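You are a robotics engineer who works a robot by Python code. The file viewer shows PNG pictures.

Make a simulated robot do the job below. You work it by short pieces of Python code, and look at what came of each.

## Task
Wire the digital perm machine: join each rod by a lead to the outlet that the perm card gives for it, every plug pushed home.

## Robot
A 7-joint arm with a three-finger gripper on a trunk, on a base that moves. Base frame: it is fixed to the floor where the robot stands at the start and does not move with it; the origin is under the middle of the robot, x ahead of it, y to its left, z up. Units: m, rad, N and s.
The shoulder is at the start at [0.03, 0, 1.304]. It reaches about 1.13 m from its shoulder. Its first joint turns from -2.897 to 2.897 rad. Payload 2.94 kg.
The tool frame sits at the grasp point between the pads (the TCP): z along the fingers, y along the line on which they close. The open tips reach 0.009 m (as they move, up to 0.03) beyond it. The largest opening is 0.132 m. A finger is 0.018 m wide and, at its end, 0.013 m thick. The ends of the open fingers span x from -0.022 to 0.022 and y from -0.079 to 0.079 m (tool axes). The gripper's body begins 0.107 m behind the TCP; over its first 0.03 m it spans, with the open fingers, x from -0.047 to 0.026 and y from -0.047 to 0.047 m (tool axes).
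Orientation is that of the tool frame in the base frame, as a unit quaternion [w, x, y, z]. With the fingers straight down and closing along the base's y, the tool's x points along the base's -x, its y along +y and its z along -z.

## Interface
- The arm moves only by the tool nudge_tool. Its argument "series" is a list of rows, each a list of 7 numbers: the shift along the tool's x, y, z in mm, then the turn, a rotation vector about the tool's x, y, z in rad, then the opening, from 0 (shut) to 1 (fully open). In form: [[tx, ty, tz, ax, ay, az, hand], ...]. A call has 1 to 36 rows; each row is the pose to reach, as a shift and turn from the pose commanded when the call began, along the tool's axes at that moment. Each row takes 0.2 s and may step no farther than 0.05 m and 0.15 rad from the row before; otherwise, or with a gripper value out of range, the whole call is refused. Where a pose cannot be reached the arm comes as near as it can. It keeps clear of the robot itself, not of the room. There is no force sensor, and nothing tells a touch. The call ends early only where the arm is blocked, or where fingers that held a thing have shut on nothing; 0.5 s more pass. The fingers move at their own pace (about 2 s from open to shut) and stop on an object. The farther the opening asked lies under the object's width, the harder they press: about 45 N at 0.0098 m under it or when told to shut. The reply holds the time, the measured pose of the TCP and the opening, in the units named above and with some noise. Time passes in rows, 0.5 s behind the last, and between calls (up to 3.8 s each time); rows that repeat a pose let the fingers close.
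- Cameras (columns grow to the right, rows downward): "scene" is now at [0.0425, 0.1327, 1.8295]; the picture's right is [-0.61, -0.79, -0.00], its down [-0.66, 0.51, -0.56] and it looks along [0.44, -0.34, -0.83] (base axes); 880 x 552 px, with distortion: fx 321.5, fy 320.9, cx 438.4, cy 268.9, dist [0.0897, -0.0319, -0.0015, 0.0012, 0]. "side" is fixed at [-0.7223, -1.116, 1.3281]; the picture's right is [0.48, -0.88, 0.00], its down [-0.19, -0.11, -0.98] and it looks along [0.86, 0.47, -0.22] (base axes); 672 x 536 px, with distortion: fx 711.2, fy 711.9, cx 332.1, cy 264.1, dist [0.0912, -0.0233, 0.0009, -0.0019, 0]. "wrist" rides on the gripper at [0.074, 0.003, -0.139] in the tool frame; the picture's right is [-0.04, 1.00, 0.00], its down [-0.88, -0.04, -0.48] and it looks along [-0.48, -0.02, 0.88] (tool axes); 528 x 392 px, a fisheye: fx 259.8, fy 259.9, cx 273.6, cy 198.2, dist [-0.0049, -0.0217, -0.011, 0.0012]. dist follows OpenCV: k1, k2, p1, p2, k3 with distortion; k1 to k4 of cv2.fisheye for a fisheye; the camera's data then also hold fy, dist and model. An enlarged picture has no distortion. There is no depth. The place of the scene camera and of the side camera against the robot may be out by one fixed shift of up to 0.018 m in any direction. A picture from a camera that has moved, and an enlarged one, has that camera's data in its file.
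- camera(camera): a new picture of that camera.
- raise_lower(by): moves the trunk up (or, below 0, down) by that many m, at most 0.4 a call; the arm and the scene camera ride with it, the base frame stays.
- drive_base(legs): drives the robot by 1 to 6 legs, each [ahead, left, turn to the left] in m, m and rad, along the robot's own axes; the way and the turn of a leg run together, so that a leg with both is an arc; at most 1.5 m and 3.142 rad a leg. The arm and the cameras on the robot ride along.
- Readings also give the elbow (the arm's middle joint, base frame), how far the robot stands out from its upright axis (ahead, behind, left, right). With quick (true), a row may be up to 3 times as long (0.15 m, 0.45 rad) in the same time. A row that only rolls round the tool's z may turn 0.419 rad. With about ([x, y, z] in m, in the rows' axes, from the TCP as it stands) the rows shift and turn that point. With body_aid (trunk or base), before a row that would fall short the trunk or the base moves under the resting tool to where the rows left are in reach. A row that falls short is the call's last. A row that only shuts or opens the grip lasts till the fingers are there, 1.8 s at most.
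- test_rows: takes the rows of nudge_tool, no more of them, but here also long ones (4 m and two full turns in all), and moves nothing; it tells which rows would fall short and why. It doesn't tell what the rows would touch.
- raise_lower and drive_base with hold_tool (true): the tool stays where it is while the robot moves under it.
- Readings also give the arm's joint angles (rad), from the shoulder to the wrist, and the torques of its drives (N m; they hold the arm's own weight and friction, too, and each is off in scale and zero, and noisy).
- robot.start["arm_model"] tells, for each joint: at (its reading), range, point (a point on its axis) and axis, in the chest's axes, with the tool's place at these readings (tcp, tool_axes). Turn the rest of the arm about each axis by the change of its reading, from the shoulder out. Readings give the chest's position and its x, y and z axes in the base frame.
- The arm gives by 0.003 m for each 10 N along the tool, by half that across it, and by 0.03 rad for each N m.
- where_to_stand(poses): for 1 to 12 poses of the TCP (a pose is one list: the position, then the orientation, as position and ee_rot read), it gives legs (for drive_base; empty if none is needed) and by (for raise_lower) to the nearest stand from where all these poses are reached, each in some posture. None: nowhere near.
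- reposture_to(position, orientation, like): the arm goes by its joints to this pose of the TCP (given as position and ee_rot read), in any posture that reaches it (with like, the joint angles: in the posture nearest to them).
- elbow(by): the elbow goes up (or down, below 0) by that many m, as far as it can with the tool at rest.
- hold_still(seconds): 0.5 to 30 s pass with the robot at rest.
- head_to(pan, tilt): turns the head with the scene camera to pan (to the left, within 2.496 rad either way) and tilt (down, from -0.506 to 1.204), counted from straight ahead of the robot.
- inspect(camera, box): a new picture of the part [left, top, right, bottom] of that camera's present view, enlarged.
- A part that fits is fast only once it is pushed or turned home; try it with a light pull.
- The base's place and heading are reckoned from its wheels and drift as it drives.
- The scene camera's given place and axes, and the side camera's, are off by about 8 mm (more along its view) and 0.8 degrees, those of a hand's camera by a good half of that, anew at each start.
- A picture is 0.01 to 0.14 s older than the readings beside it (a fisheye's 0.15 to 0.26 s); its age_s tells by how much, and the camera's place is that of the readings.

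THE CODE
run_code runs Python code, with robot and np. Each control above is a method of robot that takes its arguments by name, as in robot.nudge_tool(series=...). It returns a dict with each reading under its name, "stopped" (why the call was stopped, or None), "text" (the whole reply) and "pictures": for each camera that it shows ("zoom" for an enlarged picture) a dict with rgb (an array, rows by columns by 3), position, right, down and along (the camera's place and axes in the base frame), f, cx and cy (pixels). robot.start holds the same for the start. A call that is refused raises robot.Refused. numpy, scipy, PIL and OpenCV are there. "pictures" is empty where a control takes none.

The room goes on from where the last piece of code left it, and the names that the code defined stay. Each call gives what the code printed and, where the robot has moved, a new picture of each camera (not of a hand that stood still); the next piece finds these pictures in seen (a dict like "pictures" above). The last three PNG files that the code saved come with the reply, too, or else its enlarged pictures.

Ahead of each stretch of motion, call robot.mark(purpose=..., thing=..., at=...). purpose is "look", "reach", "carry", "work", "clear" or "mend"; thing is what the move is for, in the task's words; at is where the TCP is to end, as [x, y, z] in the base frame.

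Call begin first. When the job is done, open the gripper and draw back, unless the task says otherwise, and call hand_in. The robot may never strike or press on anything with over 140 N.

Request:
begin()

```text
The code runs in /workdir/runs/start0.
time_s: 0.0
position: [0.2288, -0.4439, 1.1246]
ee_rot: [-0.001, 0.0, 1.0, 0.002]
gripper_width: 0.132
joint angles: [1.152, 0.065, 0.579, 1.789, 0.0, 0.707, -1.152]
joint torques: [-1.43, -19.87, -17.97, -11.27, -0.06, 0.25, 0.3]
elbow: [0.1048, -0.1644, 1.6819]
trunk travel left (down, up): [-0.368, 0.172]
robot x, y, heading: [-0.0002, 0.003, -0.001]
stands out: [0.288, 0.27, 0.27, 0.532]
chest position: [0.0023, -0.0024, 1.3023]
chest axes: [[1.0, 0.0, -0.0019], [0.0, 1.0, 0.0022], [0.0019, -0.0022, 1.0]]
head pan, tilt: [-0.658, 0.974]
at 0 s; pictures: scene, wrist, side
```

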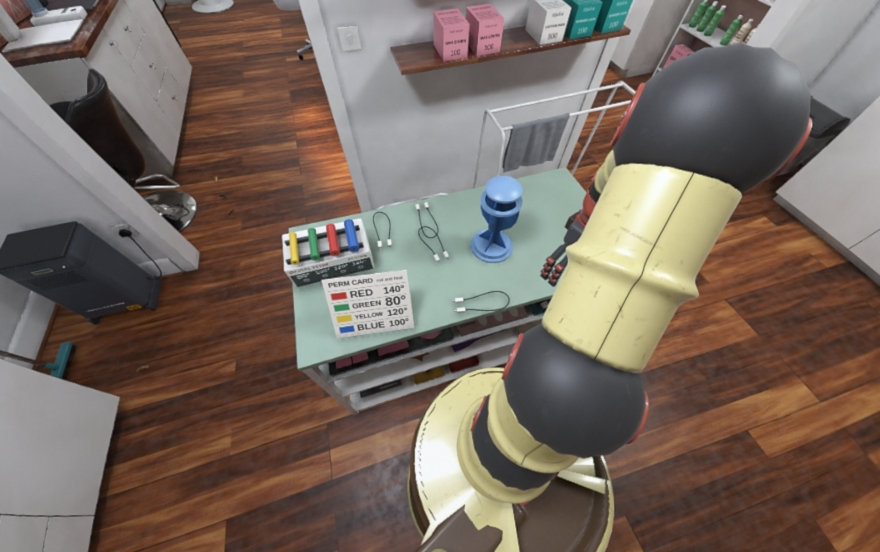

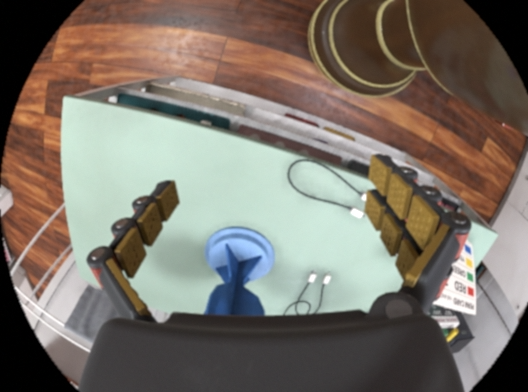

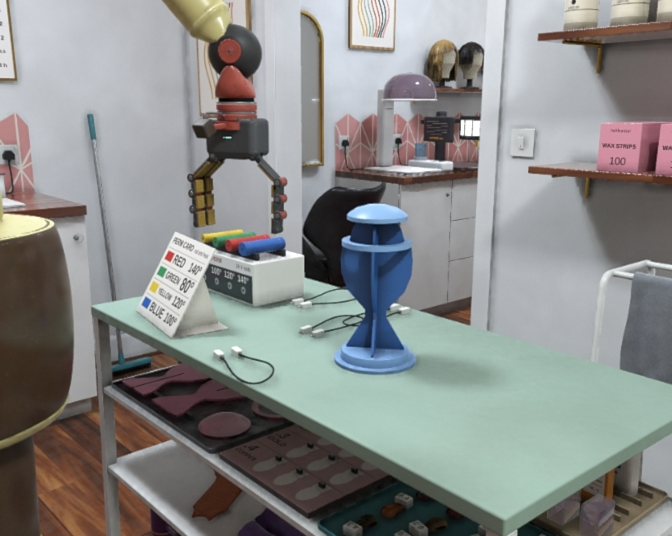

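```python
from PIL import Image
import cv2
print(robot.start.keys())
print(robot.start['arm_model'])
for k,v in robot.start['pictures'].items():
    print(k,{a:b for a,b in v.items() if a!='rgb'})
r1=robot.inspect(camera='scene',box=[270,195,410,305])
r2=robot.inspect(camera='scene',box=[360,190,530,325])
r3=robot.inspect(camera='side',box=[180,215,320,325])
for r in (r1,r2,r3):
    print({a:(b if a!='rgb' else b.shape) for a,b in r['pictures']['zoom'].items()})
```

```text
dict_keys(['stopped', 'text', 'time_s', 'position', 'ee_rot', 'gripper_width', 'joint angles', 'joint torques', 'elbow', 'trunk travel left (down, up)', 'robot x, y, heading', 'stands out', 'chest position', 'chest axes', 'head pan, tilt', 'pictures', 'arm_model'])
{'at': [1.15122, 0.0644, 0.57962, 1.78879, 0.00035, 0.70756, -1.15157], 'range': [[-2.86234, 2.86234], [-1.46608, 2.05949], [-0.45379, 1.65806], [0.03491, 2.56563], [-2.86234, 2.86234], [-2.00713, 2.00713], [-3.00197, 3.00197]], 'point': [[0.0278, 0.0025, -0.1769], [0.0275, 0.0029, 0.0011], [0.0329, -0.0098, 0.2243], [0.1009, -0.1624, 0.3786], [0.1489, -0.2699, 0.3058], [0.2237, -0.4373, 0.0932], [0.2239, -0.4375, 0.0232]], 'axis': [[0.0019, -0.0022, -1.0], [0.9133, 0.4074, 0.0009], [0.9133, 0.4074, 0.0009], [0.9133, 0.4074, 0.0009], [0.2667, -0.5963, -0.7572], [0.9134, 0.4071, 0.0011], [0.0027, -0.0034, -1.0]], 'slides': [False, False, False, False, False, False, False], 'tcp': [0.2245, -0.4382, -0.1748], 'tool_axes': [[-1.0, 0.0, -0.0027], [0.0, 1.0, -0.0034], [0.0027, -0.0034, -1.0]]}
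scene {'position': array([0.0425, 0.1327, 1.8295]), 'right': array([-6.112e-01, -7.914e-01, -6.000e-04]), 'down': array([-0.6558,  0.5069, -0.5595]), 'along': array([ 0.4431, -0.3416, -0.8288]), 'f': 321.5, 'cx': 438.4, 'cy': 268.9, 'fy': 320.9, 'dist': array([ 0.0897, -0.0319, -0.0015,  0.0012,  0.    ]), 'model': 'radial', 'age_s': 0.017}
wrist {'position': array([ 0.156 , -0.4399,  1.264 ]), 'right': array([0.0426, 0.9991, 0.0021]), 'down': array([ 0.8796, -0.0385,  0.4741]), 'along': array([ 0.4737, -0.0183, -0.8805]), 'f': 259.8, 'cx': 273.6, 'cy': 198.2, 'fy': 259.9, 'dist': array([-0.0049, -0.0217, -0.011 ,  0.0012]), 'model': 'fisheye', 'age_s': 0.214}
side {'position': array([-0.7223, -1.116 ,  1.3281]), 'right': array([ 0.4776, -0.8786,  0.    ]), 'down': array([-0.1949, -0.1059, -0.9751]), 'along': array([ 0.8567,  0.4657, -0.2218]), 'f': 711.2, 'cx': 332.1, 'cy': 264.1, 'fy': 711.9, 'dist': array([ 0.0912, -0.0233,  0.0009, -0.0019,  0.    ]), 'model': 'radial', 'age_s': 0.037}
{'position': array([0.0425, 0.1327, 1.8295]), 'right': array([-6.112e-01, -7.914e-01, -6.000e-04]), 'down': array([-0.6558,  0.5069, -0.5595]), 'along': array([ 0.4431, -0.3416, -0.8288]), 'f': 1607.0, 'cx': 923.2, 'cy': 367.8, 'age_s': 0.017, 'rgb': (548, 880, 3)}
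{'position': array([0.0425, 0.1327, 1.8295]), 'right': array([-6.112e-01, -7.914e-01, -6.000e-04]), 'down': array([-0.6558,  0.5069, -0.5595]), 'along': array([ 0.4431, -0.3416, -0.8288]), 'f': 1309.6, 'cx': 413.8, 'cy': 319.9, 'age_s': 0.017, 'rgb': (548, 880, 3)}
{'position': array([-0.7223, -1.116 ,  1.3281]), 'right': array([ 0.4776, -0.8786,  0.    ]), 'down': array([-0.1949, -0.1059, -0.9751]), 'along': array([ 0.8567,  0.4657, -0.2218]), 'f': 3434.1, 'cx': 730.3, 'cy': 240.3, 'age_s': 0.037, 'rgb': (538, 672, 3)}
at 0 s; pictures: 002_zoom.png, 003_zoom.png, 004_zoom.png
```

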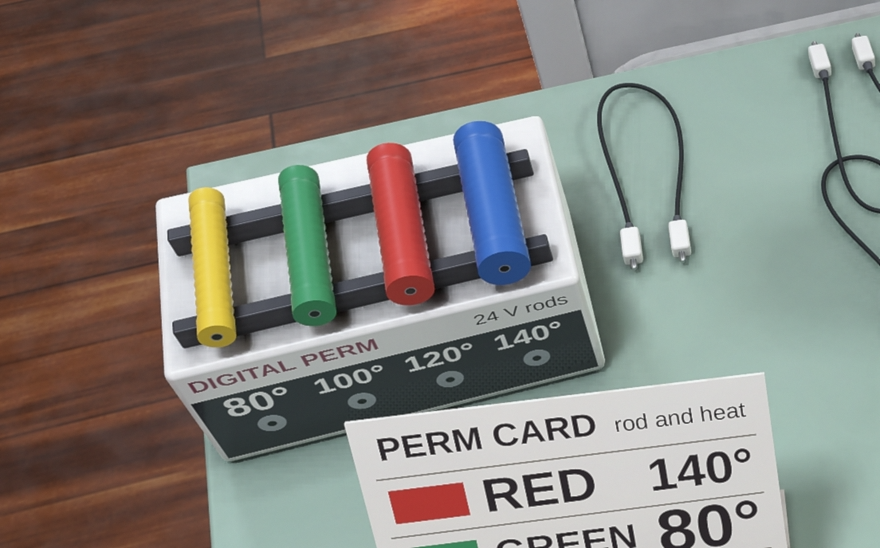

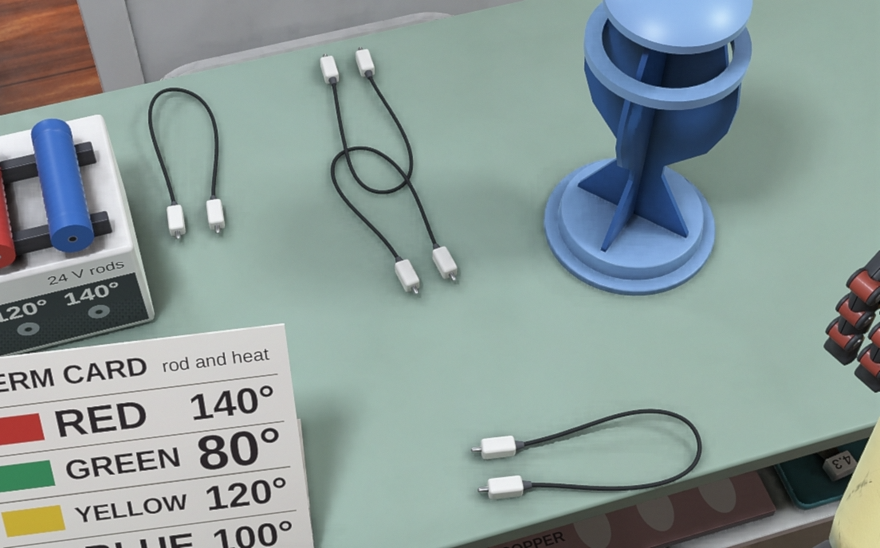

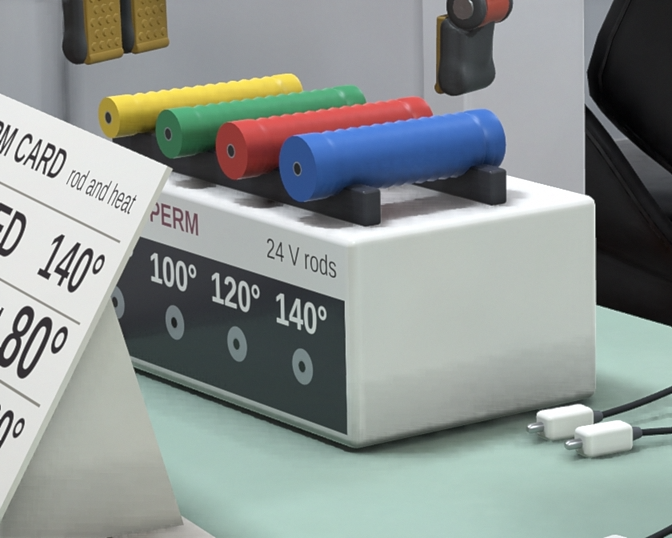

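```python
Z={}
def zoom(cam,box,name=None):
    r=robot.inspect(camera=cam,box=box)
    p=r['pictures']['zoom']
    if name: Z[name]=p
    return p
Z['s1']=r1['pictures']['zoom'];Z['s2']=r2['pictures']['zoom'];Z['d1']=r3['pictures']['zoom']
zoom('side',[280,265,420,375],'d2')
zoom('side',[130,220,290,390],'d3')
zoom('side',[160,90,310,240],'d4')
```

```text
at 0 s; pictures: 005_zoom.png, 006_zoom.png, 007_zoom.png
```

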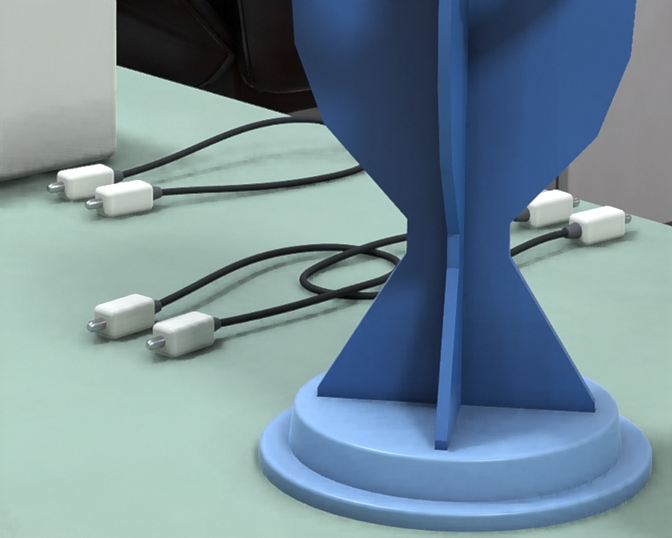

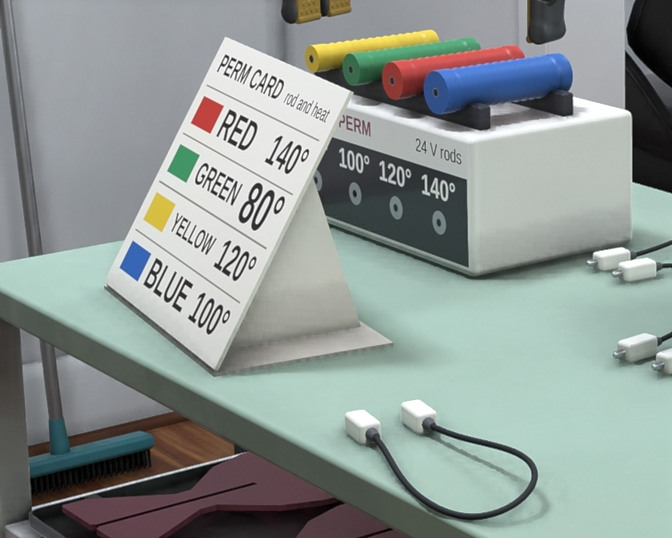

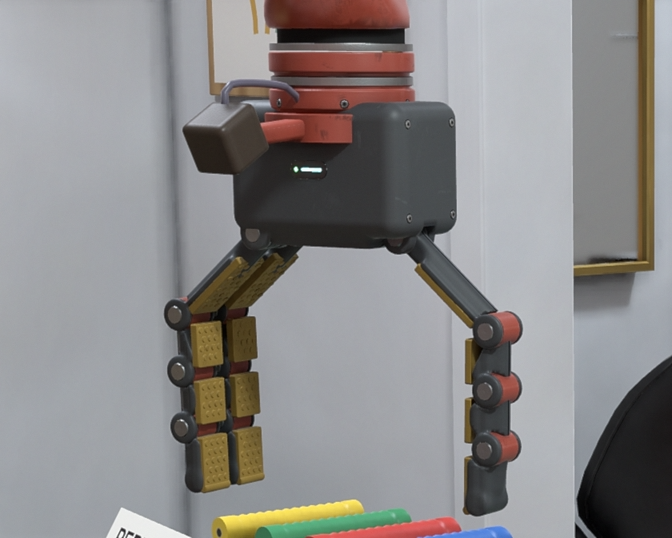

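```python
from scipy.spatial.transform import Rotation as Rot, Slerp
np.set_printoptions(precision=4,suppress=True,linewidth=160)
def camR(p): 
    M=np.array([p['right'],p['down'],p['along']]).T
    U,_,Vt=np.linalg.svd(M); return U@Vt
def ray(p,uv):
    K=np.array([[p['f'],0,p['cx']],[0,p.get('fy',p['f']),p['cy']],[0,0,1.]])
    pt=np.array([[uv]],float)
    if 'dist' in p:
        if p['model']=='fisheye': n=cv2.fisheye.undistortPoints(pt,K,np.array(p['dist']))[0,0]
        else: n=cv2.undistortPoints(pt,K,np.array(p['dist']))[0,0]
    else: n=((uv[0]-p['cx'])/p['f'],(uv[1]-p['cy'])/p['f'])
    d=camR(p)@np.array([n[0],n[1],1.]); return np.array(p['position']),d/np.linalg.norm(d)
def proj(p,X):
    X=np.atleast_2d(np.array(X,float)); c=(X-p['position'])@camR(p)
    K=np.array([[p['f'],0,p['cx']],[0,p.get('fy',p['f']),p['cy']],[0,0,1.]])
    if 'dist' in p:
        if p['model']=='fisheye': return cv2.fisheye.projectPoints(c[None],np.zeros(3),np.zeros(3),K,np.array(p['dist']))[0].reshape(-1,2)
        return cv2.projectPoints(c,np.zeros(3),np.zeros(3),K,np.array(p['dist']))[0].reshape(-1,2)
    return np.c_[c[:,0]/c[:,2]*p['f']+p['cx'],c[:,1]/c[:,2]*p['f']+p['cy']]
def tri(*obs):
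    A=np.zeros((3,3));b=np.zeros(3);rs=[ray(p,uv) for p,uv in obs]
    for o,d in rs:
        M=np.eye(3)-np.outer(d,d);A+=M;b+=M@o
    X=np.linalg.solve(A,b)
    return X,[float(np.round(np.linalg.norm(np.cross(X-o,d)),4)) for o,d in rs]
def onz(p,uv,z):
    o,d=ray(p,uv);return o+d*(z-o[2])/d[2]
s1,s2,d1,d2,d3=[Z[k] for k in('s1','s2','d1','d2','d3')]
M={'Y':((s1,(216.5,337)),(d1,(108,117))),'G':((s1,(314.5,313.5)),(d1,(167.5,133.5))),'R':((s1,(410.5,291)),(d1,(231,151))),'B':((s1,(504.5,268.5)),(d1,(297,169))),
'o100':((s1,(362,401)),(d1,(174.5,322))),'o120':((s1,(450.5,379)),(d1,(237,343.5))),'o140':((s1,(537,357.5)),(d1,(302,366.5))),
'boxFRb':((s1,(604,368)),(d1,(355,448))),'boxFRt':((s1,(579,277)),(d1,(353,238))),'boxBRt':((s1,(541,117)),(d1,(594,198))),
'A1':((s1,(631,244)),(d1,(565,420))),'A2':((s1,(680,237)),(d1,(604,438))),
'A1tip':((s1,(635,268)),(d1,(528,428))),'A2tip':((s1,(684,261)),(d1,(566,445))),
'B1':((s2,(406,275)),(d2,(125,315))),'B2':((s2,(444,262)),(d2,(184,333))),
'C1':((s2,(329,69)),(d2,(550,207))),'C2':((s2,(364,62)),(d2,(599,224))),
'D1':((s2,(498,447)),(d3,(419,415))),'D2':((s2,(506,487)),(d3,(362,425))),
'cardTL':((s1,(345,422)),(d3,(225,38))),'cardTR':((s1,(764,374)),(d3,(352,92))),
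}
P={}
for k,v in M.items():
    P[k],e=tri(*v);print(k,P[k],e)
sc=robot.start['pictures']['scene'];sd=robot.start['pictures']['side']
print('table FL',tri((sc,(298,368)),(sd,(92,306))))
print('stand top',tri((sc,(503,186)),(sd,(377,205))))
```

```text
Y [0.8153 0.1288 0.958 ] [0.0008, 0.0008]
G [0.7933 0.0689 0.9578] [0.0006, 0.0006]
R [0.7716 0.0089 0.9571] [0.0008, 0.0008]
B [ 0.7497 -0.051   0.9569] [0.0007, 0.0007]
o100 [0.7935 0.0686 0.8486] [0.0003, 0.0003]
o120 [0.7714 0.0085 0.8484] [0.0003, 0.0003]
o140 [ 0.7495 -0.0513  0.848 ] [0.0001, 0.0001]
boxFRb [ 0.7362 -0.094   0.8113] [0.0003, 0.0003]
boxFRt [ 0.736  -0.0955  0.9264] [0.0011, 0.0011]
boxBRt [ 0.8878 -0.1525  0.9246] [0.0019, 0.0019]
A1 [ 0.823  -0.1729  0.8159] [0.0003, 0.0003]
A2 [ 0.8055 -0.2081  0.8151] [0.0001, 0.0001]
A1tip [ 0.8008 -0.1628  0.8155] [0.0004, 0.0004]
A2tip [ 0.7831 -0.1976  0.8152] [0.0004, 0.0004]
B1 [ 0.6308 -0.3115  0.8149] [0.0003, 0.0003]
B2 [ 0.6207 -0.3499  0.8148] [0.0003, 0.0003]
C1 [ 0.9014 -0.4149  0.8129] [0.0019, 0.0019]
C2 [ 0.8861 -0.4502  0.813 ] [0.0012, 0.0012]
D1 [ 0.4322 -0.2606  0.8169] [0.0003, 0.0003]
D2 [ 0.3975 -0.2406  0.8178] [0.0007, 0.0007]
cardTL [0.6666 0.0943 1.0036] [0.0005, 0.0005]
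cardTR [ 0.542  -0.1279  1.0025] [0.0008, 0.0008]
table FL (array([0.559 , 0.2878, 0.8088]), [0.0012, 0.0012])
stand top (array([ 0.5509, -0.5208,  1.1244]), [0.0062, 0.0062])
at 0 s; pictures: none, as the robot has not moved
```

```python
ud=P['Y']-P['B'];ud[2]=0;ud/=np.linalg.norm(ud);nd=np.array([ud[1],-ud[0],0]);print(nd,np.degrees(np.arctan2(nd[1],nd[0])))
def nu(X): return np.array([X@nd,X@ud,X[2]])
for k in P: print(k,nu(P[k]))
ZT=0.808
for nm,uv in dict(baseBR=(392,344),supBR=(360,323),FR=(217,373),FL=(105,288)).items(): print(nm,nu(onz(d3,uv,ZT+0.002)))
pts=[(516,445),(560,433),(600,420),(640,411),(670,413),(692,427),(701,447),(694,468),(670,482),(630,488),(580,487),(524,486)]
X=np.array([onz(s2,p,0.815) for p in pts]);print('len D',np.linalg.norm(np.diff(X,axis=0),axis=1).sum())
pts=[(629,227),(618,190),(605,150),(599,115),(607,93),(628,85),(655,93),(675,115),(683,150),(680,190),(678,220)]
X=np.array([onz(s1,p,0.82) for p in pts]);print('len A',np.linalg.norm(np.diff(X,axis=0),axis=1).sum())
for uv in [(298,368),(289,228),(567,168),(545,300)]: print('table',nu(onz(sc,uv,ZT)))
print('stand base',nu(onz(s2,(630,222),0.82)),nu(onz(s2,(545,222),0.82)))
zoom('scene',[405,195,465,265],'sBC');zoom('scene',[445,280,515,325],'sD');zoom('wrist',[280,150,390,320],'w0')
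```

```text
[ 0.9393 -0.343   0.    ] -20.060607022241275
Y [0.7217 0.4006 0.958 ]
G [0.7216 0.3368 0.9578]
R [0.7217 0.273  0.9571]
B [0.7217 0.2092 0.9569]
o100 [0.7218 0.3366 0.8486]
o120 [0.7217 0.2726 0.8484]
o140 [0.7216 0.2088 0.848 ]
boxFRb [0.7238 0.1643 0.8113]
boxFRt [0.7241 0.1627 0.9264]
boxBRt [0.8863 0.1613 0.9246]
A1 [0.8324 0.1199 0.8159]
A2 [0.828  0.0808 0.8151]
A1tip [0.8081 0.1218 0.8155]
A2tip [0.8034 0.0831 0.8152]
B1 [ 0.6994 -0.0762  0.8149]
B2 [ 0.7031 -0.1158  0.8148]
C1 [ 0.989  -0.0805  0.8129]
C2 [ 0.9867 -0.119   0.813 ]
D1 [ 0.4954 -0.0966  0.8169]
D2 [ 0.4559 -0.0896  0.8178]
cardTL [0.5938 0.3172 1.0036]
cardTR [0.553  0.0658 1.0025]
baseBR [0.5776 0.0616 0.81  ]
supBR [0.588  0.1213 0.81  ]
FR [0.4473 0.0878 0.81  ]
FL [0.4853 0.3362 0.81  ]
len D 0.36280654401491086
len A 0.3466319454942789
table [0.428  0.4621 0.808 ]
table [1.0316 0.4558 0.808 ]
table [ 1.0168 -0.8226  0.808 ]
table [ 0.4089 -0.39    0.808 ]
stand base [ 0.6902 -0.3033  0.82  ] [ 0.7154 -0.2239  0.82  ]
at 0 s; pictures: 008_zoom.png, 009_zoom.png, 010_zoom.png
```

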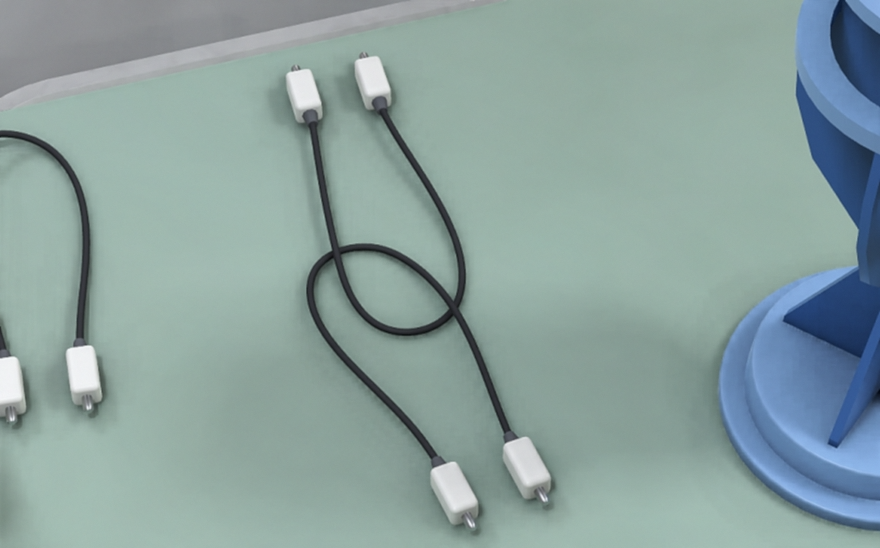

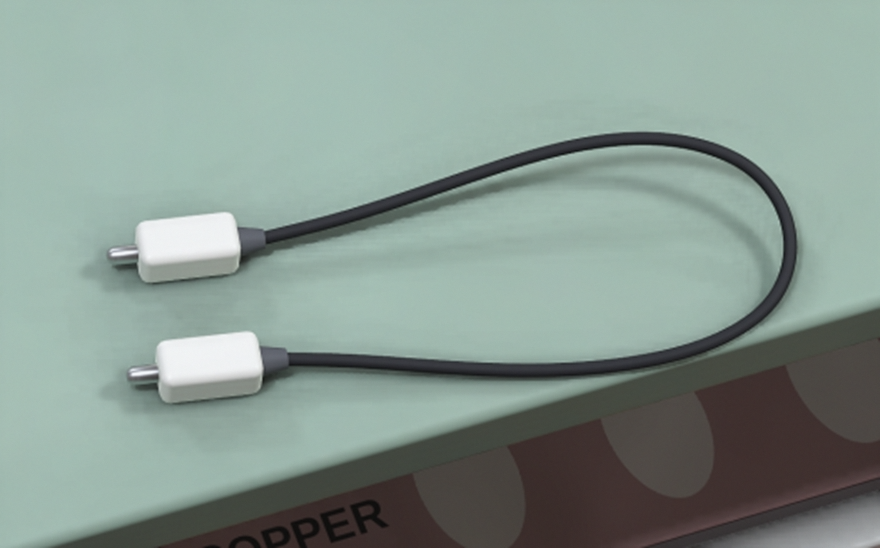

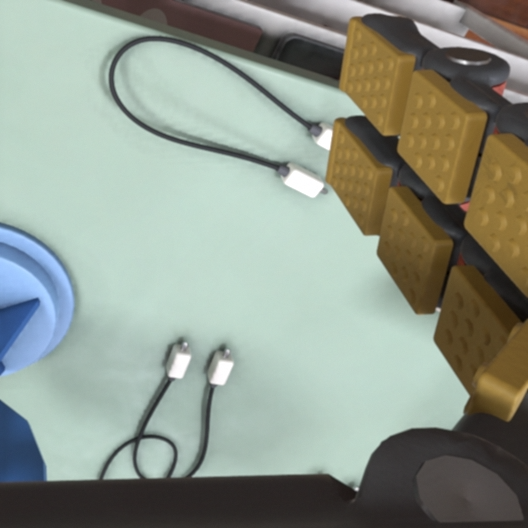

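```python
from scipy.optimize import least_squares
AM=robot.start['arm_model'];q0=np.array(AM['at']);RNG=np.array(AM['range']);PT=np.array(AM['point']);AX=np.array(AM['axis']);AX/=np.linalg.norm(AX,axis=1)[:,None]
TA=np.array(AM['tool_axes']).T;U_,_,V_=np.linalg.svd(TA);TA=U_@V_
def fk(q,cp,cR,full=False):
    R=np.eye(3);t=np.zeros(3);pts=[];axs=[]
    for i in range(7):
        pts.append(cp+cR@(R@PT[i]+t));axs.append(cR@R@AX[i])
        Ri=Rot.from_rotvec(AX[i]*(q[i]-q0[i])).as_matrix()
        t=t+R@(PT[i]-Ri@PT[i]);R=R@Ri
    p=cp+cR@(R@np.array(AM['tcp'])+t);Rt=cR@R@TA
    return (p,Rt,np.array(pts),np.array(axs)) if full else (p,Rt)
def ik(p,R,cp,cR,qi):
    def f(q):
        a,b=fk(q,cp,cR);return np.r_[a-p,0.3*Rot.from_matrix(b@R.T).as_rotvec(),1e-4*(q-qi)]
    s=least_squares(f,np.clip(qi,RNG[:,0]+1e-3,RNG[:,1]-1e-3),bounds=(RNG[:,0],RNG[:,1]))
    return s.x,np.linalg.norm(s.fun[:6])
def toolR(yaw,tilt):
    # pin heading yaw (deg) = tool -x ; top of the hand leans back by tilt (deg)
    return Rot.from_euler('z',yaw,degrees=True).as_matrix()@Rot.from_euler('y',-tilt,degrees=True).as_matrix()@np.diag([-1.,1,-1])
print(toolR(0,10))
def xyz(n,u,z): return n*nd+u*ud+np.array([0,0,z])
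def head(p,a,b,z=0.816):
    d=onz(p,b,z)-onz(p,a,z);return np.degrees(np.arctan2(d[1],d[0])),np.linalg.norm(d)
sBC=Z['sBC'];sD=Z['sD']
print('B1',head(sBC,(436,458),(473,530)),'B2',head(sBC,(509,433),(546,505)),'C1',head(sBC,(312,123),(295,65)),'C2',head(sBC,(382,110),(362,53)))
print('D1',head(sD,(265,238),(107,257)),'D2',head(sD,(288,359),(127,377)),'A1',head(s1,(628,222),(635.5,268)),'A2',head(s1,(677.5,215),(684.5,261)))
T={'A1':(P['A1'],156),'B1':(P['B1'],166),'B2':(P['B2'],166),'C1':(P['C1'],-15),'D1':(P['D1'],80),'o80':(xyz(.70,.4006,.848),-20),'o140':(xyz(.70,.209,.848),-20),'Y':(xyz(.70,.4006,.957),-20)}
for bn,bu,hd,dz in [(0.1,-0.2,0,-0.05),(0.1,-0.1,-10,-0.05),(0.1,0,-20,-0.05)]:
    cR=Rot.from_euler('z',hd,degrees=True).as_matrix();cp=xyz(bn,bu,1.3023+dz);print('base',bn,bu,cp)
    for k,(X,yw) in T.items():
        R=toolR(yw,10);p=X-R[:,2]*0.02
        ay=np.arctan2(*(p-cp)[1::-1]);qi=q0.copy();qi[0]=-(ay-np.radians(hd));qi[6]=(ay-np.radians(yw)+np.pi)%(2*np.pi)-np.pi
        q,e=ik(p,R,cp,cR,qi);print('  ',k,q.round(2),round(e,4))
zoom('scene',[414,220,442,242],'x')
```

```text
[[-0.9848  0.      0.1736]
 [ 0.      1.      0.    ]
 [-0.1736  0.     -0.9848]]
B1 (np.float64(165.05167857580363), np.float64(0.04770350879426425)) B2 (np.float64(164.11922133728845), np.float64(0.04803953894370907)) C1 (np.float64(-23.771954189882297), np.float64(0.04602262708109999)) C2 (np.float64(-22.401411475965777), np.float64(0.04586234570830421))
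D1 (np.float64(60.01685047950285), np.float64(0.04689002929993153)) D2 (np.float64(59.34641628606372), np.float64(0.046794522524732866)) A1 (np.float64(155.25409762312435), np.float64(0.04818853049152379)) A2 (np.float64(153.82766563328755), np.float64(0.04822635748445541))
base 0.1 -0.2 [ 0.0253 -0.2222  1.2523]
   A1 [-0.03  1.34  0.15  0.64  0.08  1.17 -2.73] 0.0
   B1 [ 0.15  1.13 -0.18  1.72 -0.03  0.65 -3.  ] 0.0126
   B2 [ 0.2   1.13 -0.18  1.73 -0.08  0.64 -3.  ] 0.0198
   C1 [ 0.22  1.41  0.02  0.69 -0.01  0.84  0.04] 0.0
   D1 [ 0.24  0.02  1.32  1.53  0.57  0.33 -2.18] 0.0
   o80 [-0.49  1.18  0.18  0.86 -0.17  0.82  0.95] 0.0
   o140 [-0.3   0.75  0.54  1.21 -0.21  0.51  0.82] 0.0
   Y [-0.49  1.    0.2   0.9  -0.16  0.93  0.93] 0.0
base 0.1 -0.1 [ 0.0596 -0.1282  1.2523]
   A1 [-0.09  1.19  0.27  0.79  0.07  1.07 -2.84] 0.0
   B1 [ 0.16  1.12 -0.18  1.76  0.04  0.62  3.  ] 0.0125
   B2 [ 0.21  0.45  1.66  0.09 -0.02  1.12  3.  ] 0.0037
   C1 [ 0.17  1.36  0.07  0.73  0.02  0.81 -0.09] 0.0
   D1 [ 0.32  0.08  1.24  1.59  0.53  0.34 -2.4 ] 0.0
   o80 [-0.58  0.93  0.39  1.07 -0.2   0.64  0.91] 0.0
   o140 [-0.35  0.61  0.66  1.33 -0.22  0.4   0.72] 0.0
   Y [-0.58  0.79  0.3   1.18 -0.17  0.75  0.87] 0.0
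base 0.1 0 [ 0.0939 -0.0343  1.2523]
   A1 [-0.15  1.11  0.31  0.88  0.05  1.01 -2.95] 0.0
   B1 [ 0.12  0.78  0.51  1.33 -0.06  0.7   2.96] 0.0
   B2 [ 0.18  0.79  0.53  1.28 -0.07  0.72  2.91] 0.0
   C1 [ 0.11  1.38  0.07  0.7   0.05  0.83 -0.23] 0.0
   D1 [ 0.38  0.21  1.09  1.62  0.45  0.35 -2.55] 0.0
   o80 [-0.65  0.75  0.54  1.22 -0.21  0.51  0.83] 0.0
   o140 [-0.38  0.53  0.71  1.44 -0.2   0.31  0.56] 0.0
   Y [-0.65  0.6   0.46  1.32 -0.17  0.63  0.78] 0.0
at 0 s; pictures: 011_zoom.png
```

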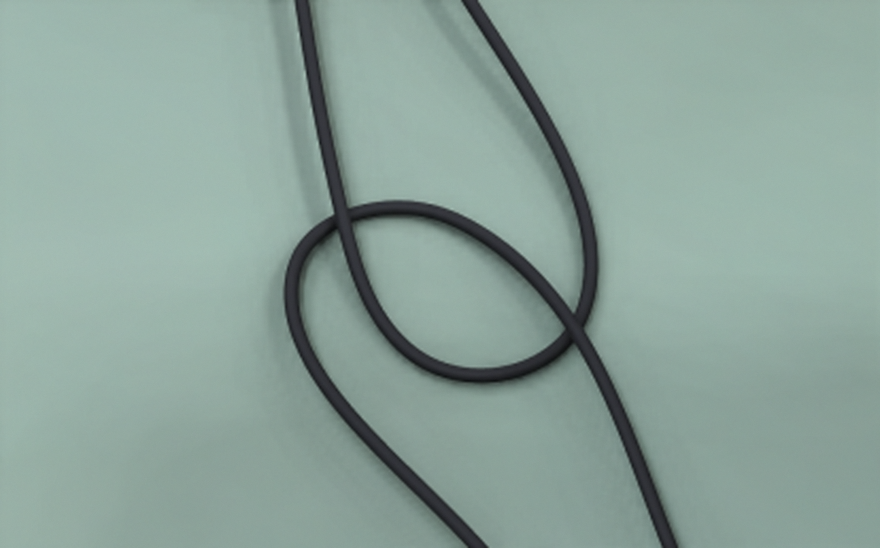

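```python
def q2R(q): return Rot.from_quat([q[1],q[2],q[3],q[0]]).as_matrix()
def R2q(R): q=Rot.from_matrix(R).as_quat();return [q[3],q[0],q[1],q[2]]
def drawseg(im,p,a,b,col=(255,0,0),off=(0,0)):
    uv=proj(p,np.linspace(a,b,8))+off
    cv2.polylines(im,[np.round(uv*16).astype(np.int32)],False,col,1,cv2.LINE_AA,4)
def drawbox(im,p,o,R,lo,hi,col=(255,0,0),off=(0,0)):
    c=np.array([[x,y,z] for x in(lo[0],hi[0]) for y in(lo[1],hi[1]) for z in(lo[2],hi[2])])@R.T+o
    for i in range(8):
        for b in(1,2,4):
            if not i&b: drawseg(im,p,c[i],c[i|b],col,off)
def save(im,n): Image.fromarray(np.ascontiguousarray(im)).save(n)
p0=np.array(robot.start['position']);R0=q2R(robot.start['ee_rot'])
p=Z['d4'];im=p['rgb'].copy()
drawbox(im,p,p0,R0,(-.047,-.047,-.137),(.026,.047,-.107))
drawbox(im,p,p0,R0,(-.022,.066,-.01),(.022,.079,.009),(0,255,0))
drawbox(im,p,p0,R0,(-.009,-.079,-.01),(.009,-.066,.009),(0,255,0))
w=robot.start['pictures']['wrist']
drawbox(im,p,w['position'],camR(w),(-.014,-.014,-.028),(.014,.014,0),(0,255,255))
save(cv2.resize(im,None,fx=1.5,fy=1.5,interpolation=cv2.INTER_CUBIC),'a.png')
p=zoom('side',[180,100,280,180],'d5');save(cv2.resize(p['rgb'],None,fx=1.5,fy=1.5,interpolation=cv2.INTER_CUBIC),'b.png')
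for k,(a,b) in dict(Y=(96,138),G=(108,158),R=(122,180),B=(135,202)).items():
    print(k,(b-a)/d1['f']*((P[k]-d1['position'])@d1['along'])/0.975/2)
```

```text
Y 0.012412628625579826
G 0.014428137168327812
R 0.01633486793618436
B 0.01840311901143099
at 0 s; pictures: a.png, b.png
```

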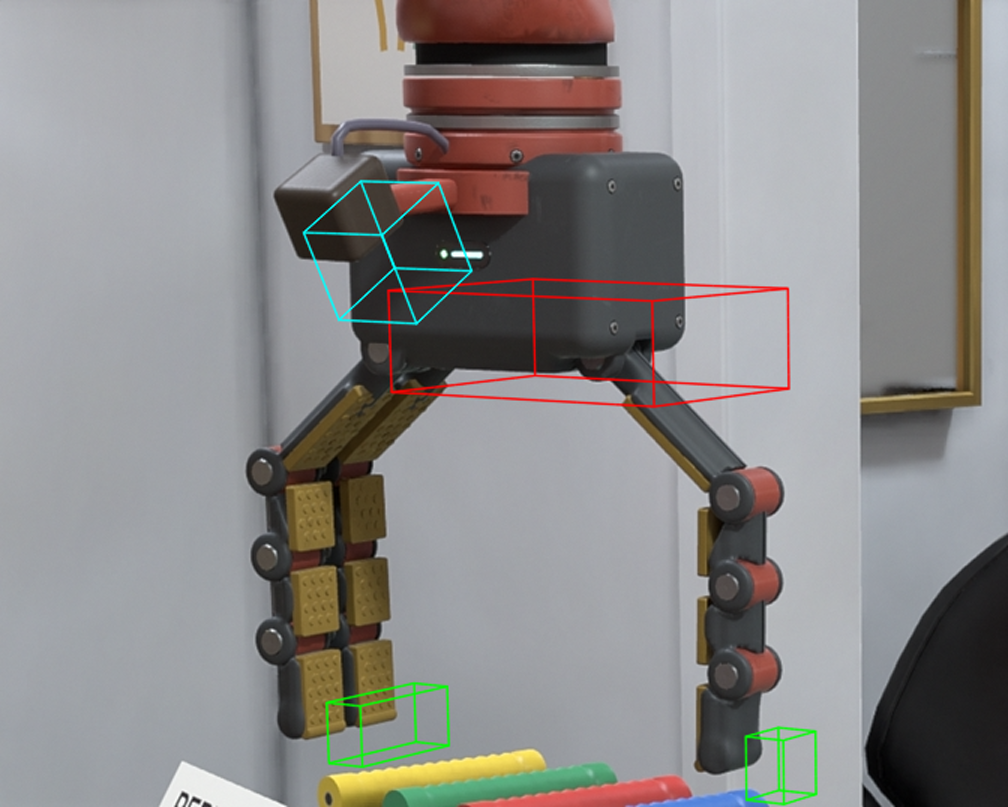

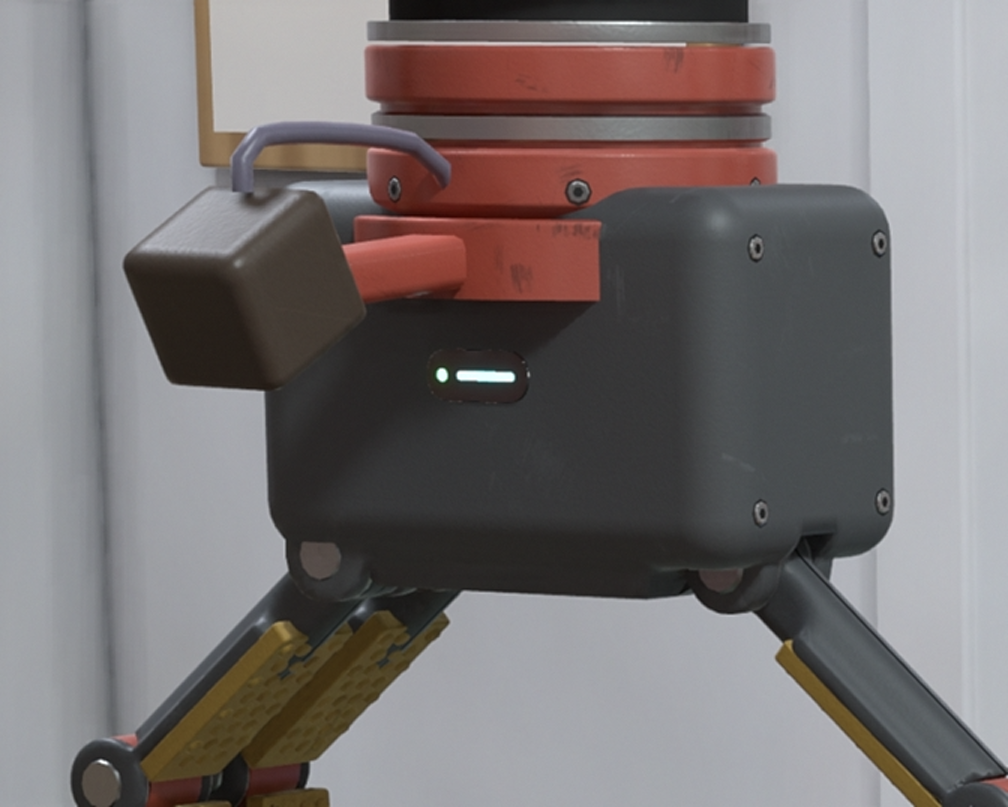

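```python
for i in range(4):
    r=robot.camera(camera='wrist');w=r['pictures']['wrist'];print(w['position'],w['along'],w['right'],[k for k in r if k not in('pictures','text')])
print(r['text'])
w0=Z['w0']
for k,uv in dict(B1=(220,367),B2=(179,361),D1=(303,180)).items(): print(k,onz(w0,uv,0.816),onz(w0,uv,0.806),P[k])
zoom('wrist',[110,165,200,255],'f1');zoom('wrist',[345,145,435,235],'f2');zoom('scene',[520,220,600,300],'f3')
```

```text
[ 0.156  -0.4399  1.264 ] [ 0.4737 -0.0183 -0.8805] [0.0426 0.9991 0.0021] ['stopped', 'taken']
[ 0.156  -0.4399  1.264 ] [ 0.4737 -0.0183 -0.8805] [0.0426 0.9991 0.0021] ['stopped', 'taken']
[ 0.156  -0.4399  1.264 ] [ 0.4737 -0.0183 -0.8805] [0.0426 0.9991 0.0021] ['stopped', 'taken']
[ 0.156  -0.4399  1.264 ] [ 0.4737 -0.0183 -0.8805] [0.0426 0.9991 0.0021] ['stopped', 'taken']
taken
B1 [ 0.6286 -0.3271  0.816 ] [ 0.6391 -0.3246  0.806 ] [ 0.6308 -0.3115  0.8149]
B2 [ 0.6197 -0.3634  0.816 ] [ 0.63   -0.3617  0.806 ] [ 0.6207 -0.3499  0.8148]
D1 [ 0.4376 -0.2762  0.816 ] [ 0.4439 -0.2725  0.806 ] [ 0.4322 -0.2606  0.8169]
at 0 s; pictures: 017_zoom.png, 018_zoom.png, 019_zoom.png
```

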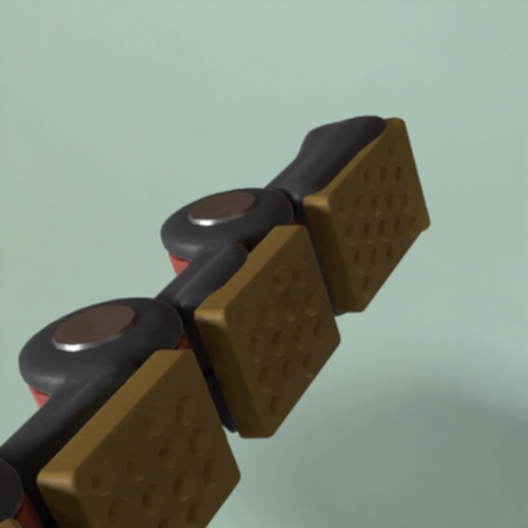

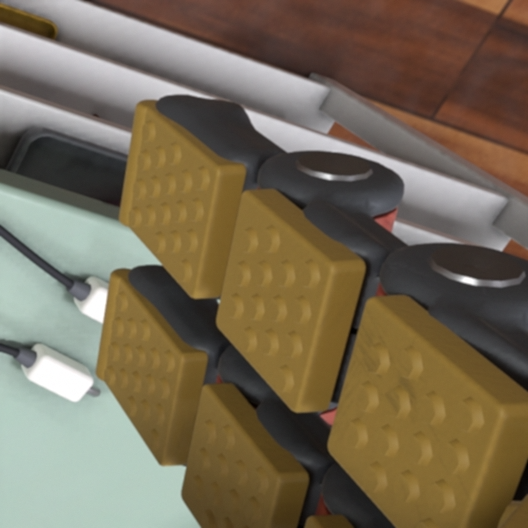

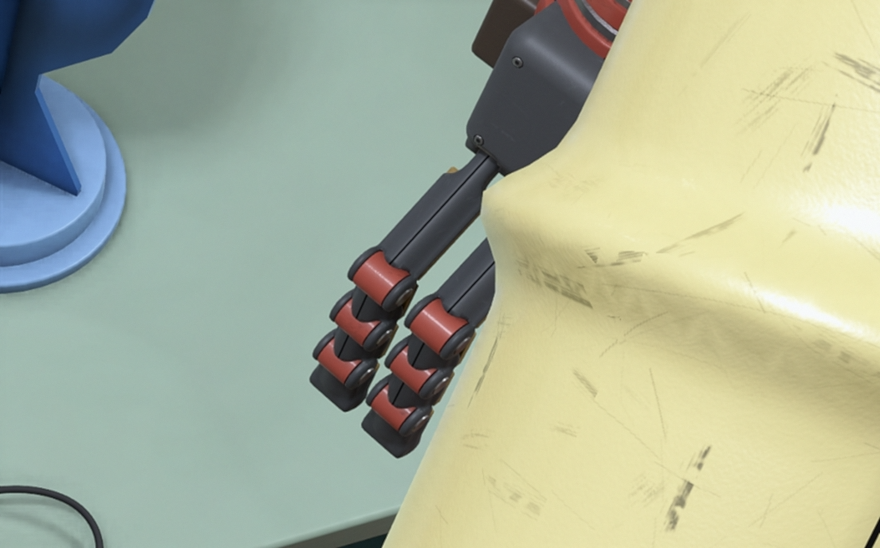

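```python
w=robot.start['pictures']['wrist']
Rc_t=R0.T@camR(w);pc_t=R0.T@(w['position']-p0);print(pc_t,Rc_t.T)
FT=[('f1',(.0088,-.066,.009),(403,120)),('f1',(-.0088,-.066,.009),(430,226)),('f2',(.0218,.066,.009),(137,102)),('f2',(.0042,.066,.009),(120,218)),('f2',(-.0042,.066,.009),(111,271)),('f2',(-.0218,.066,.009),(97,373))]
for k,X,uv in FT: print(proj(Z[k],p0+R0@np.array(X)),uv,Z[k]['f'])
print(robot.start['gripper_width'],robot.start['ee_rot'],robot.start['position'])
```

```text
[ 0.0731  0.0046 -0.1392] [[-0.0426  0.9991  0.0018]
 [-0.8787 -0.0366 -0.476 ]
 [-0.4755 -0.0218  0.8794]]
[[385.6444 119.0757]] (403, 120) 1149.4
[[414.0753 227.1059]] (430, 226) 1149.4
[[155.8488  97.3899]] (137, 102) 1165.4
[[136.162  219.7013]] (120, 218) 1165.4
[[127.4668 273.7236]] (111, 271) 1165.4
[[110.5417 378.8775]] (97, 373) 1165.4
0.132 [-0.001, 0.0, 1.0, 0.002] [0.2288, -0.4439, 1.1246]
at 0 s; pictures: none, as the robot has not moved
```

```python
robot.mark(purpose='reach',thing='plug of the first lead',at=[0.432,-0.28,0.84])
r=robot.drive_base(legs=[[0.09,-0.033,0.0]])
print(r['text'])
last=r
```

```text
time_s: 1.4
position: [0.3134, -0.4763, 1.1261]
ee_rot: [0.001, 0.001, 1.0, 0.0]
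gripper_width: 0.132
joint angles: [1.155, 0.059, 0.579, 1.792, 0.002, 0.707, -1.155]
joint torques: [-1.78, -19.79, -18.01, -11.54, -0.16, 0.25, 0.28]
elbow: [0.1932, -0.1993, 1.6832]
trunk travel left (down, up): [-0.368, 0.172]
robot x, y, heading: [0.0908, -0.0332, -0.001]
stands out: [0.284, 0.291, 0.27, 0.53]
chest position: [0.0891, -0.0349, 1.3042]
chest axes: [[1.0, -0.0018, -0.0005], [0.0018, 1.0, 0.0014], [0.0005, -0.0014, 1.0]]
head pan, tilt: [-0.658, 0.974]
at 1 s; pictures: scene, wrist, side
```

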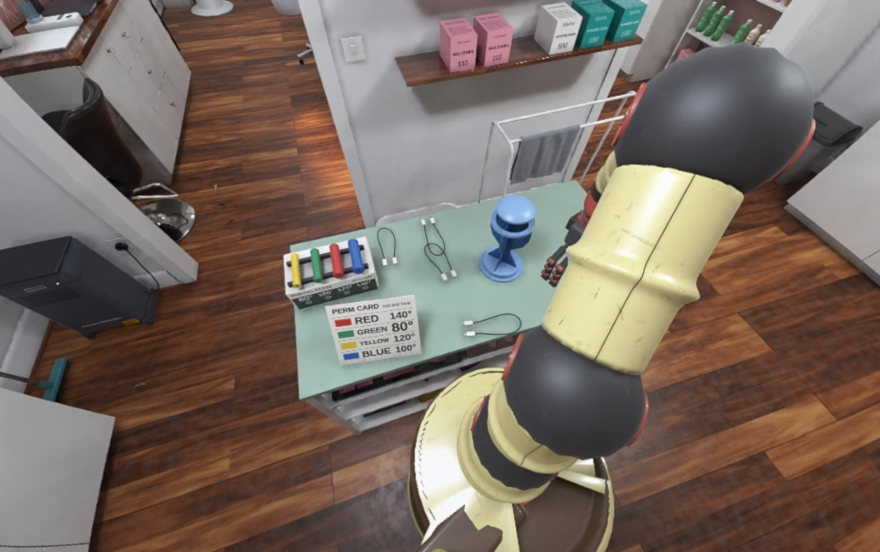

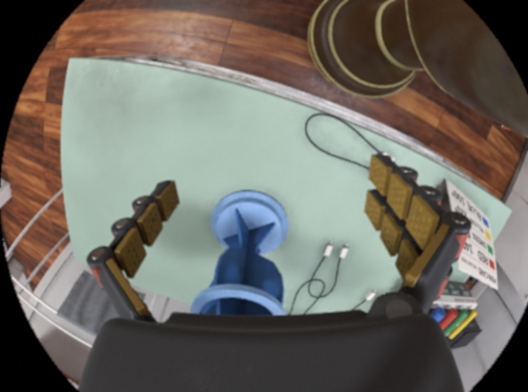

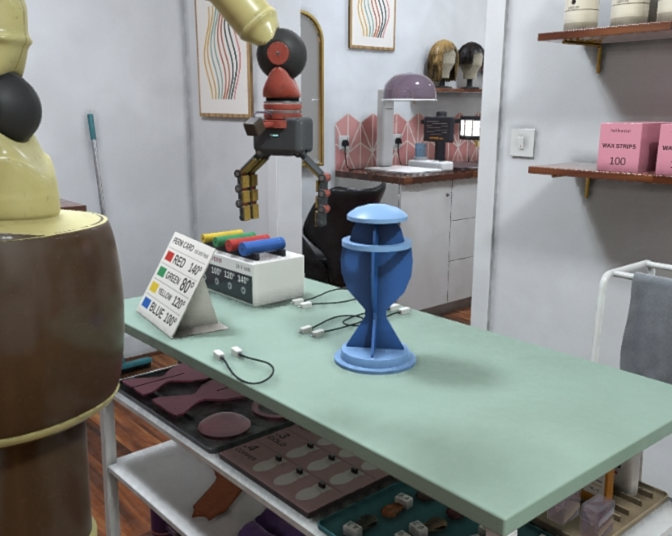

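```python
for k,v in seen.items(): print(k,v['position'],v['right'],v['along'],v['position']-robot.start['pictures'][k]['position'])
zoom('wrist',[295,230,385,320],'w1');zoom('scene',[272,228,392,313],'s3');zoom('wrist',[415,250,505,350],'w1m')
print(Z['w1']['position'])
```

```text
scene [0.1296 0.1006 1.8295] [-0.6127 -0.7903 -0.0008] [ 0.4436 -0.3431 -0.828 ] [ 0.0871 -0.0321  0.    ]
wrist [ 0.2409 -0.4713  1.2649] [0.0476 0.9988 0.0007] [ 0.4764 -0.0221 -0.879 ] [ 0.0849 -0.0314  0.0009]
side [-0.7223 -1.116   1.3281] [ 0.4776 -0.8786  0.    ] [ 0.8567  0.4657 -0.2218] [0. 0. 0.]
[ 0.2409 -0.4713  1.2649]
at 1 s; pictures: 022_zoom.png, 023_zoom.png, 024_zoom.png
```

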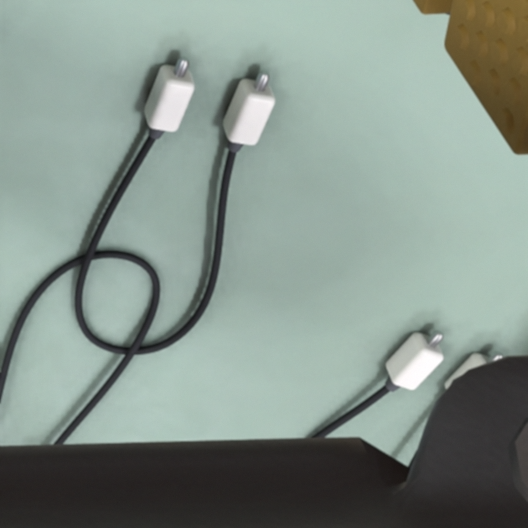

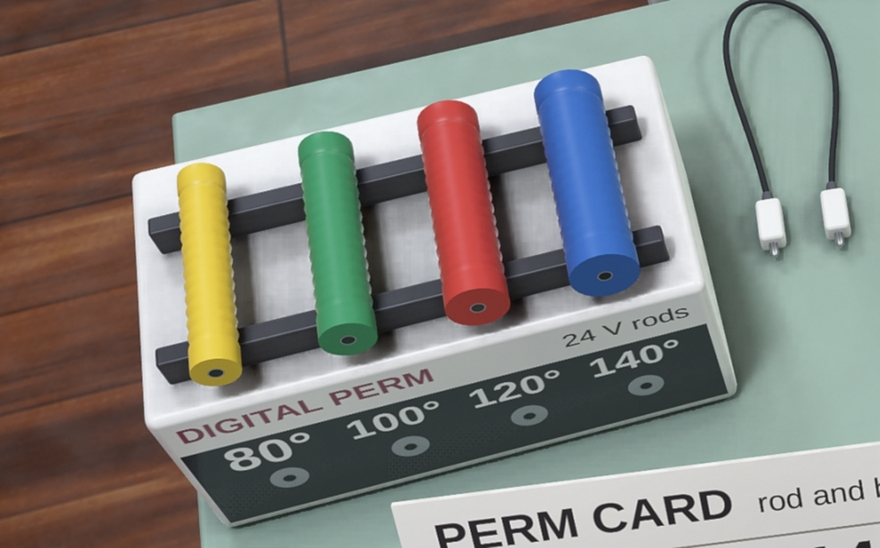

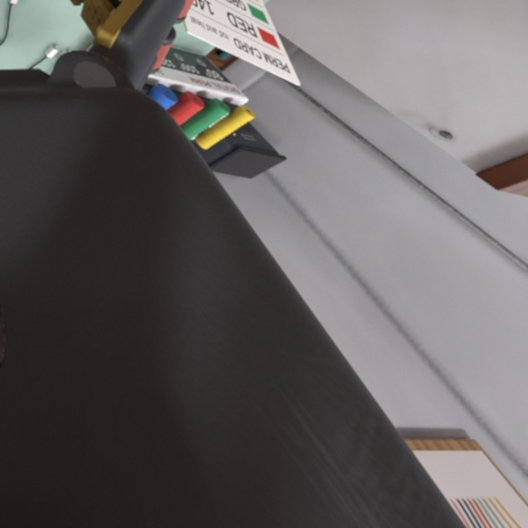

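```python
from scipy.interpolate import PchipInterpolator
from scipy.ndimage import gaussian_filter1d
cmd=dict(p=np.array([0.3148,-0.4761,1.1253]),R=np.diag([-1.,1,-1]),g=0.132)
LOG=[]
def rows_of(ps,Rs,gs):
    return [[*(1000*cmd['R'].T@(p-cmd['p'])),*Rot.from_matrix(cmd['R'].T@R).as_rotvec(),float(np.clip(g/0.132,0,1))] for p,R,g in zip(ps,Rs,gs)]
def plan(wps,v=0.04,w=0.125,rnd=0.02,minrows=2):
    # wps: (p,R,g); None keeps the previous value. corners are rounded, speed eased
    W=[(cmd['p'],cmd['R'],cmd['g'])]
    for a in wps: W.append(tuple(W[-1][i] if a[i] is None else a[i] for i in range(3)))
    c=[0]
    for a,b in zip(W,W[1:]): c.append(c[-1]+max(np.linalg.norm(b[0]-a[0])/v,Rot.from_matrix(a[1].T@b[1]).magnitude()/w,1e-3))
    c=np.array(c);N=800;s=np.linspace(0,c[-1],N)
    Pp=np.array([np.interp(s,c,[x[0][i] for x in W]) for i in range(3)]).T
    Q=Slerp(c,Rot.from_matrix([x[1] for x in W]))(s).as_quat()
    for i in range(1,N):
        if Q[i]@Q[i-1]<0:Q[i]*=-1
    if len(W)>2 and rnd>0:
        sg=min(rnd/v/c[-1]*N,N/5)
        sm=lambda A:gaussian_filter1d(np.r_[2*A[0]-A[:0:-1],A,2*A[-1]-A[-2::-1]],sg,axis=0)[N-1:2*N-1]
        Pp=sm(Pp);Q=sm(Q)
    G=np.interp(s,c,[x[2] for x in W])
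    n=minrows
    while True:
        k=np.arange(n);sp=np.minimum(1,np.minimum((k+1)/2.6,(n-k)/3.2))
        if sp.sum()>=c[-1]:break
        n+=1
    idx=np.round(np.cumsum(sp)/sp.sum()*(N-1)).astype(int)
    return list(Pp[idx]),list(Rot.from_quat(Q[idx]).as_matrix()),list(G[idx])
def run(ps,Rs,gs,quiet=False):
    global last
    r=robot.nudge_tool(series=[[float(x) for x in row] for row in rows_of(ps,Rs,gs)]);last=r
    cmd.update(p=np.array(ps[-1]),R=Rs[-1],g=gs[-1])
    dp=np.array(r['position'])-cmd['p'];dr=Rot.from_matrix(q2R(r['ee_rot'])@cmd['R'].T).as_rotvec()
    LOG.append(dict(p=cmd['p'].copy(),R=cmd['R'].copy(),r={k:v for k,v in r.items() if k!='pictures'},dp=dp,dr=dr))
    if not quiet or r['stopped']: print(len(LOG)-1,'rows',len(ps),'stop',r['stopped'],'pos',r['position'],'dp(nuz mm)',(nu(dp)*1000).round(1),'dr',dr.round(3),'g',r['gripper_width'],'\n   q',r['joint angles'],'tau',r['joint torques'])
    if r['stopped'] or np.linalg.norm(dp)>0.008: print(r['text']);raise RuntimeError('off course')
    return r
def go(wps,**k): return run(*plan(wps,**k))
def test(wps,**k):
    a=plan(wps,**k);r=robot.test_rows(series=[[float(x) for x in row] for row in rows_of(*a)]);print(len(a[0]),r['text'])
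UP=np.array([0,0,1.]);EXT=0.026;TILT=5
def hv(yaw): return np.array([np.cos(np.radians(yaw)),np.sin(np.radians(yaw)),0])
def grasp_pose(X,yaw,tilt=None,back=0.009,dz=-0.004):
    R=toolR(yaw,TILT if tilt is None else tilt);return X-hv(yaw)*back+UP*dz-R[:,2]*EXT,R
D1=np.array([0.435,-0.276,0.816])
gp,gR=grasp_pose(D1,60)
wps=[(gp+UP*0.15+np.array([-0.025,-0.035,0]),toolR(50,4),0.027),(gp+UP*0.07,gR,0.027)]
test(wps)
robot.mark(purpose='reach',thing='plug of the first lead',at=gp.tolist())
r=go(wps)
```

```text
12 every row is in reach
0 rows 12 stop None pos [0.4299, -0.2868, 0.9093] dp(nuz mm) [ 0.9 -0.8  1.4] dr [ 0.     0.004 -0.003] g 0.027 
   q [0.74, 0.225, 0.941, 1.756, 0.342, 0.255, -2.117] tau [-0.89, -20.74, -16.0, -5.67, -0.06, 0.2, 0.32]
at 5 s; pictures: scene, wrist, side
```

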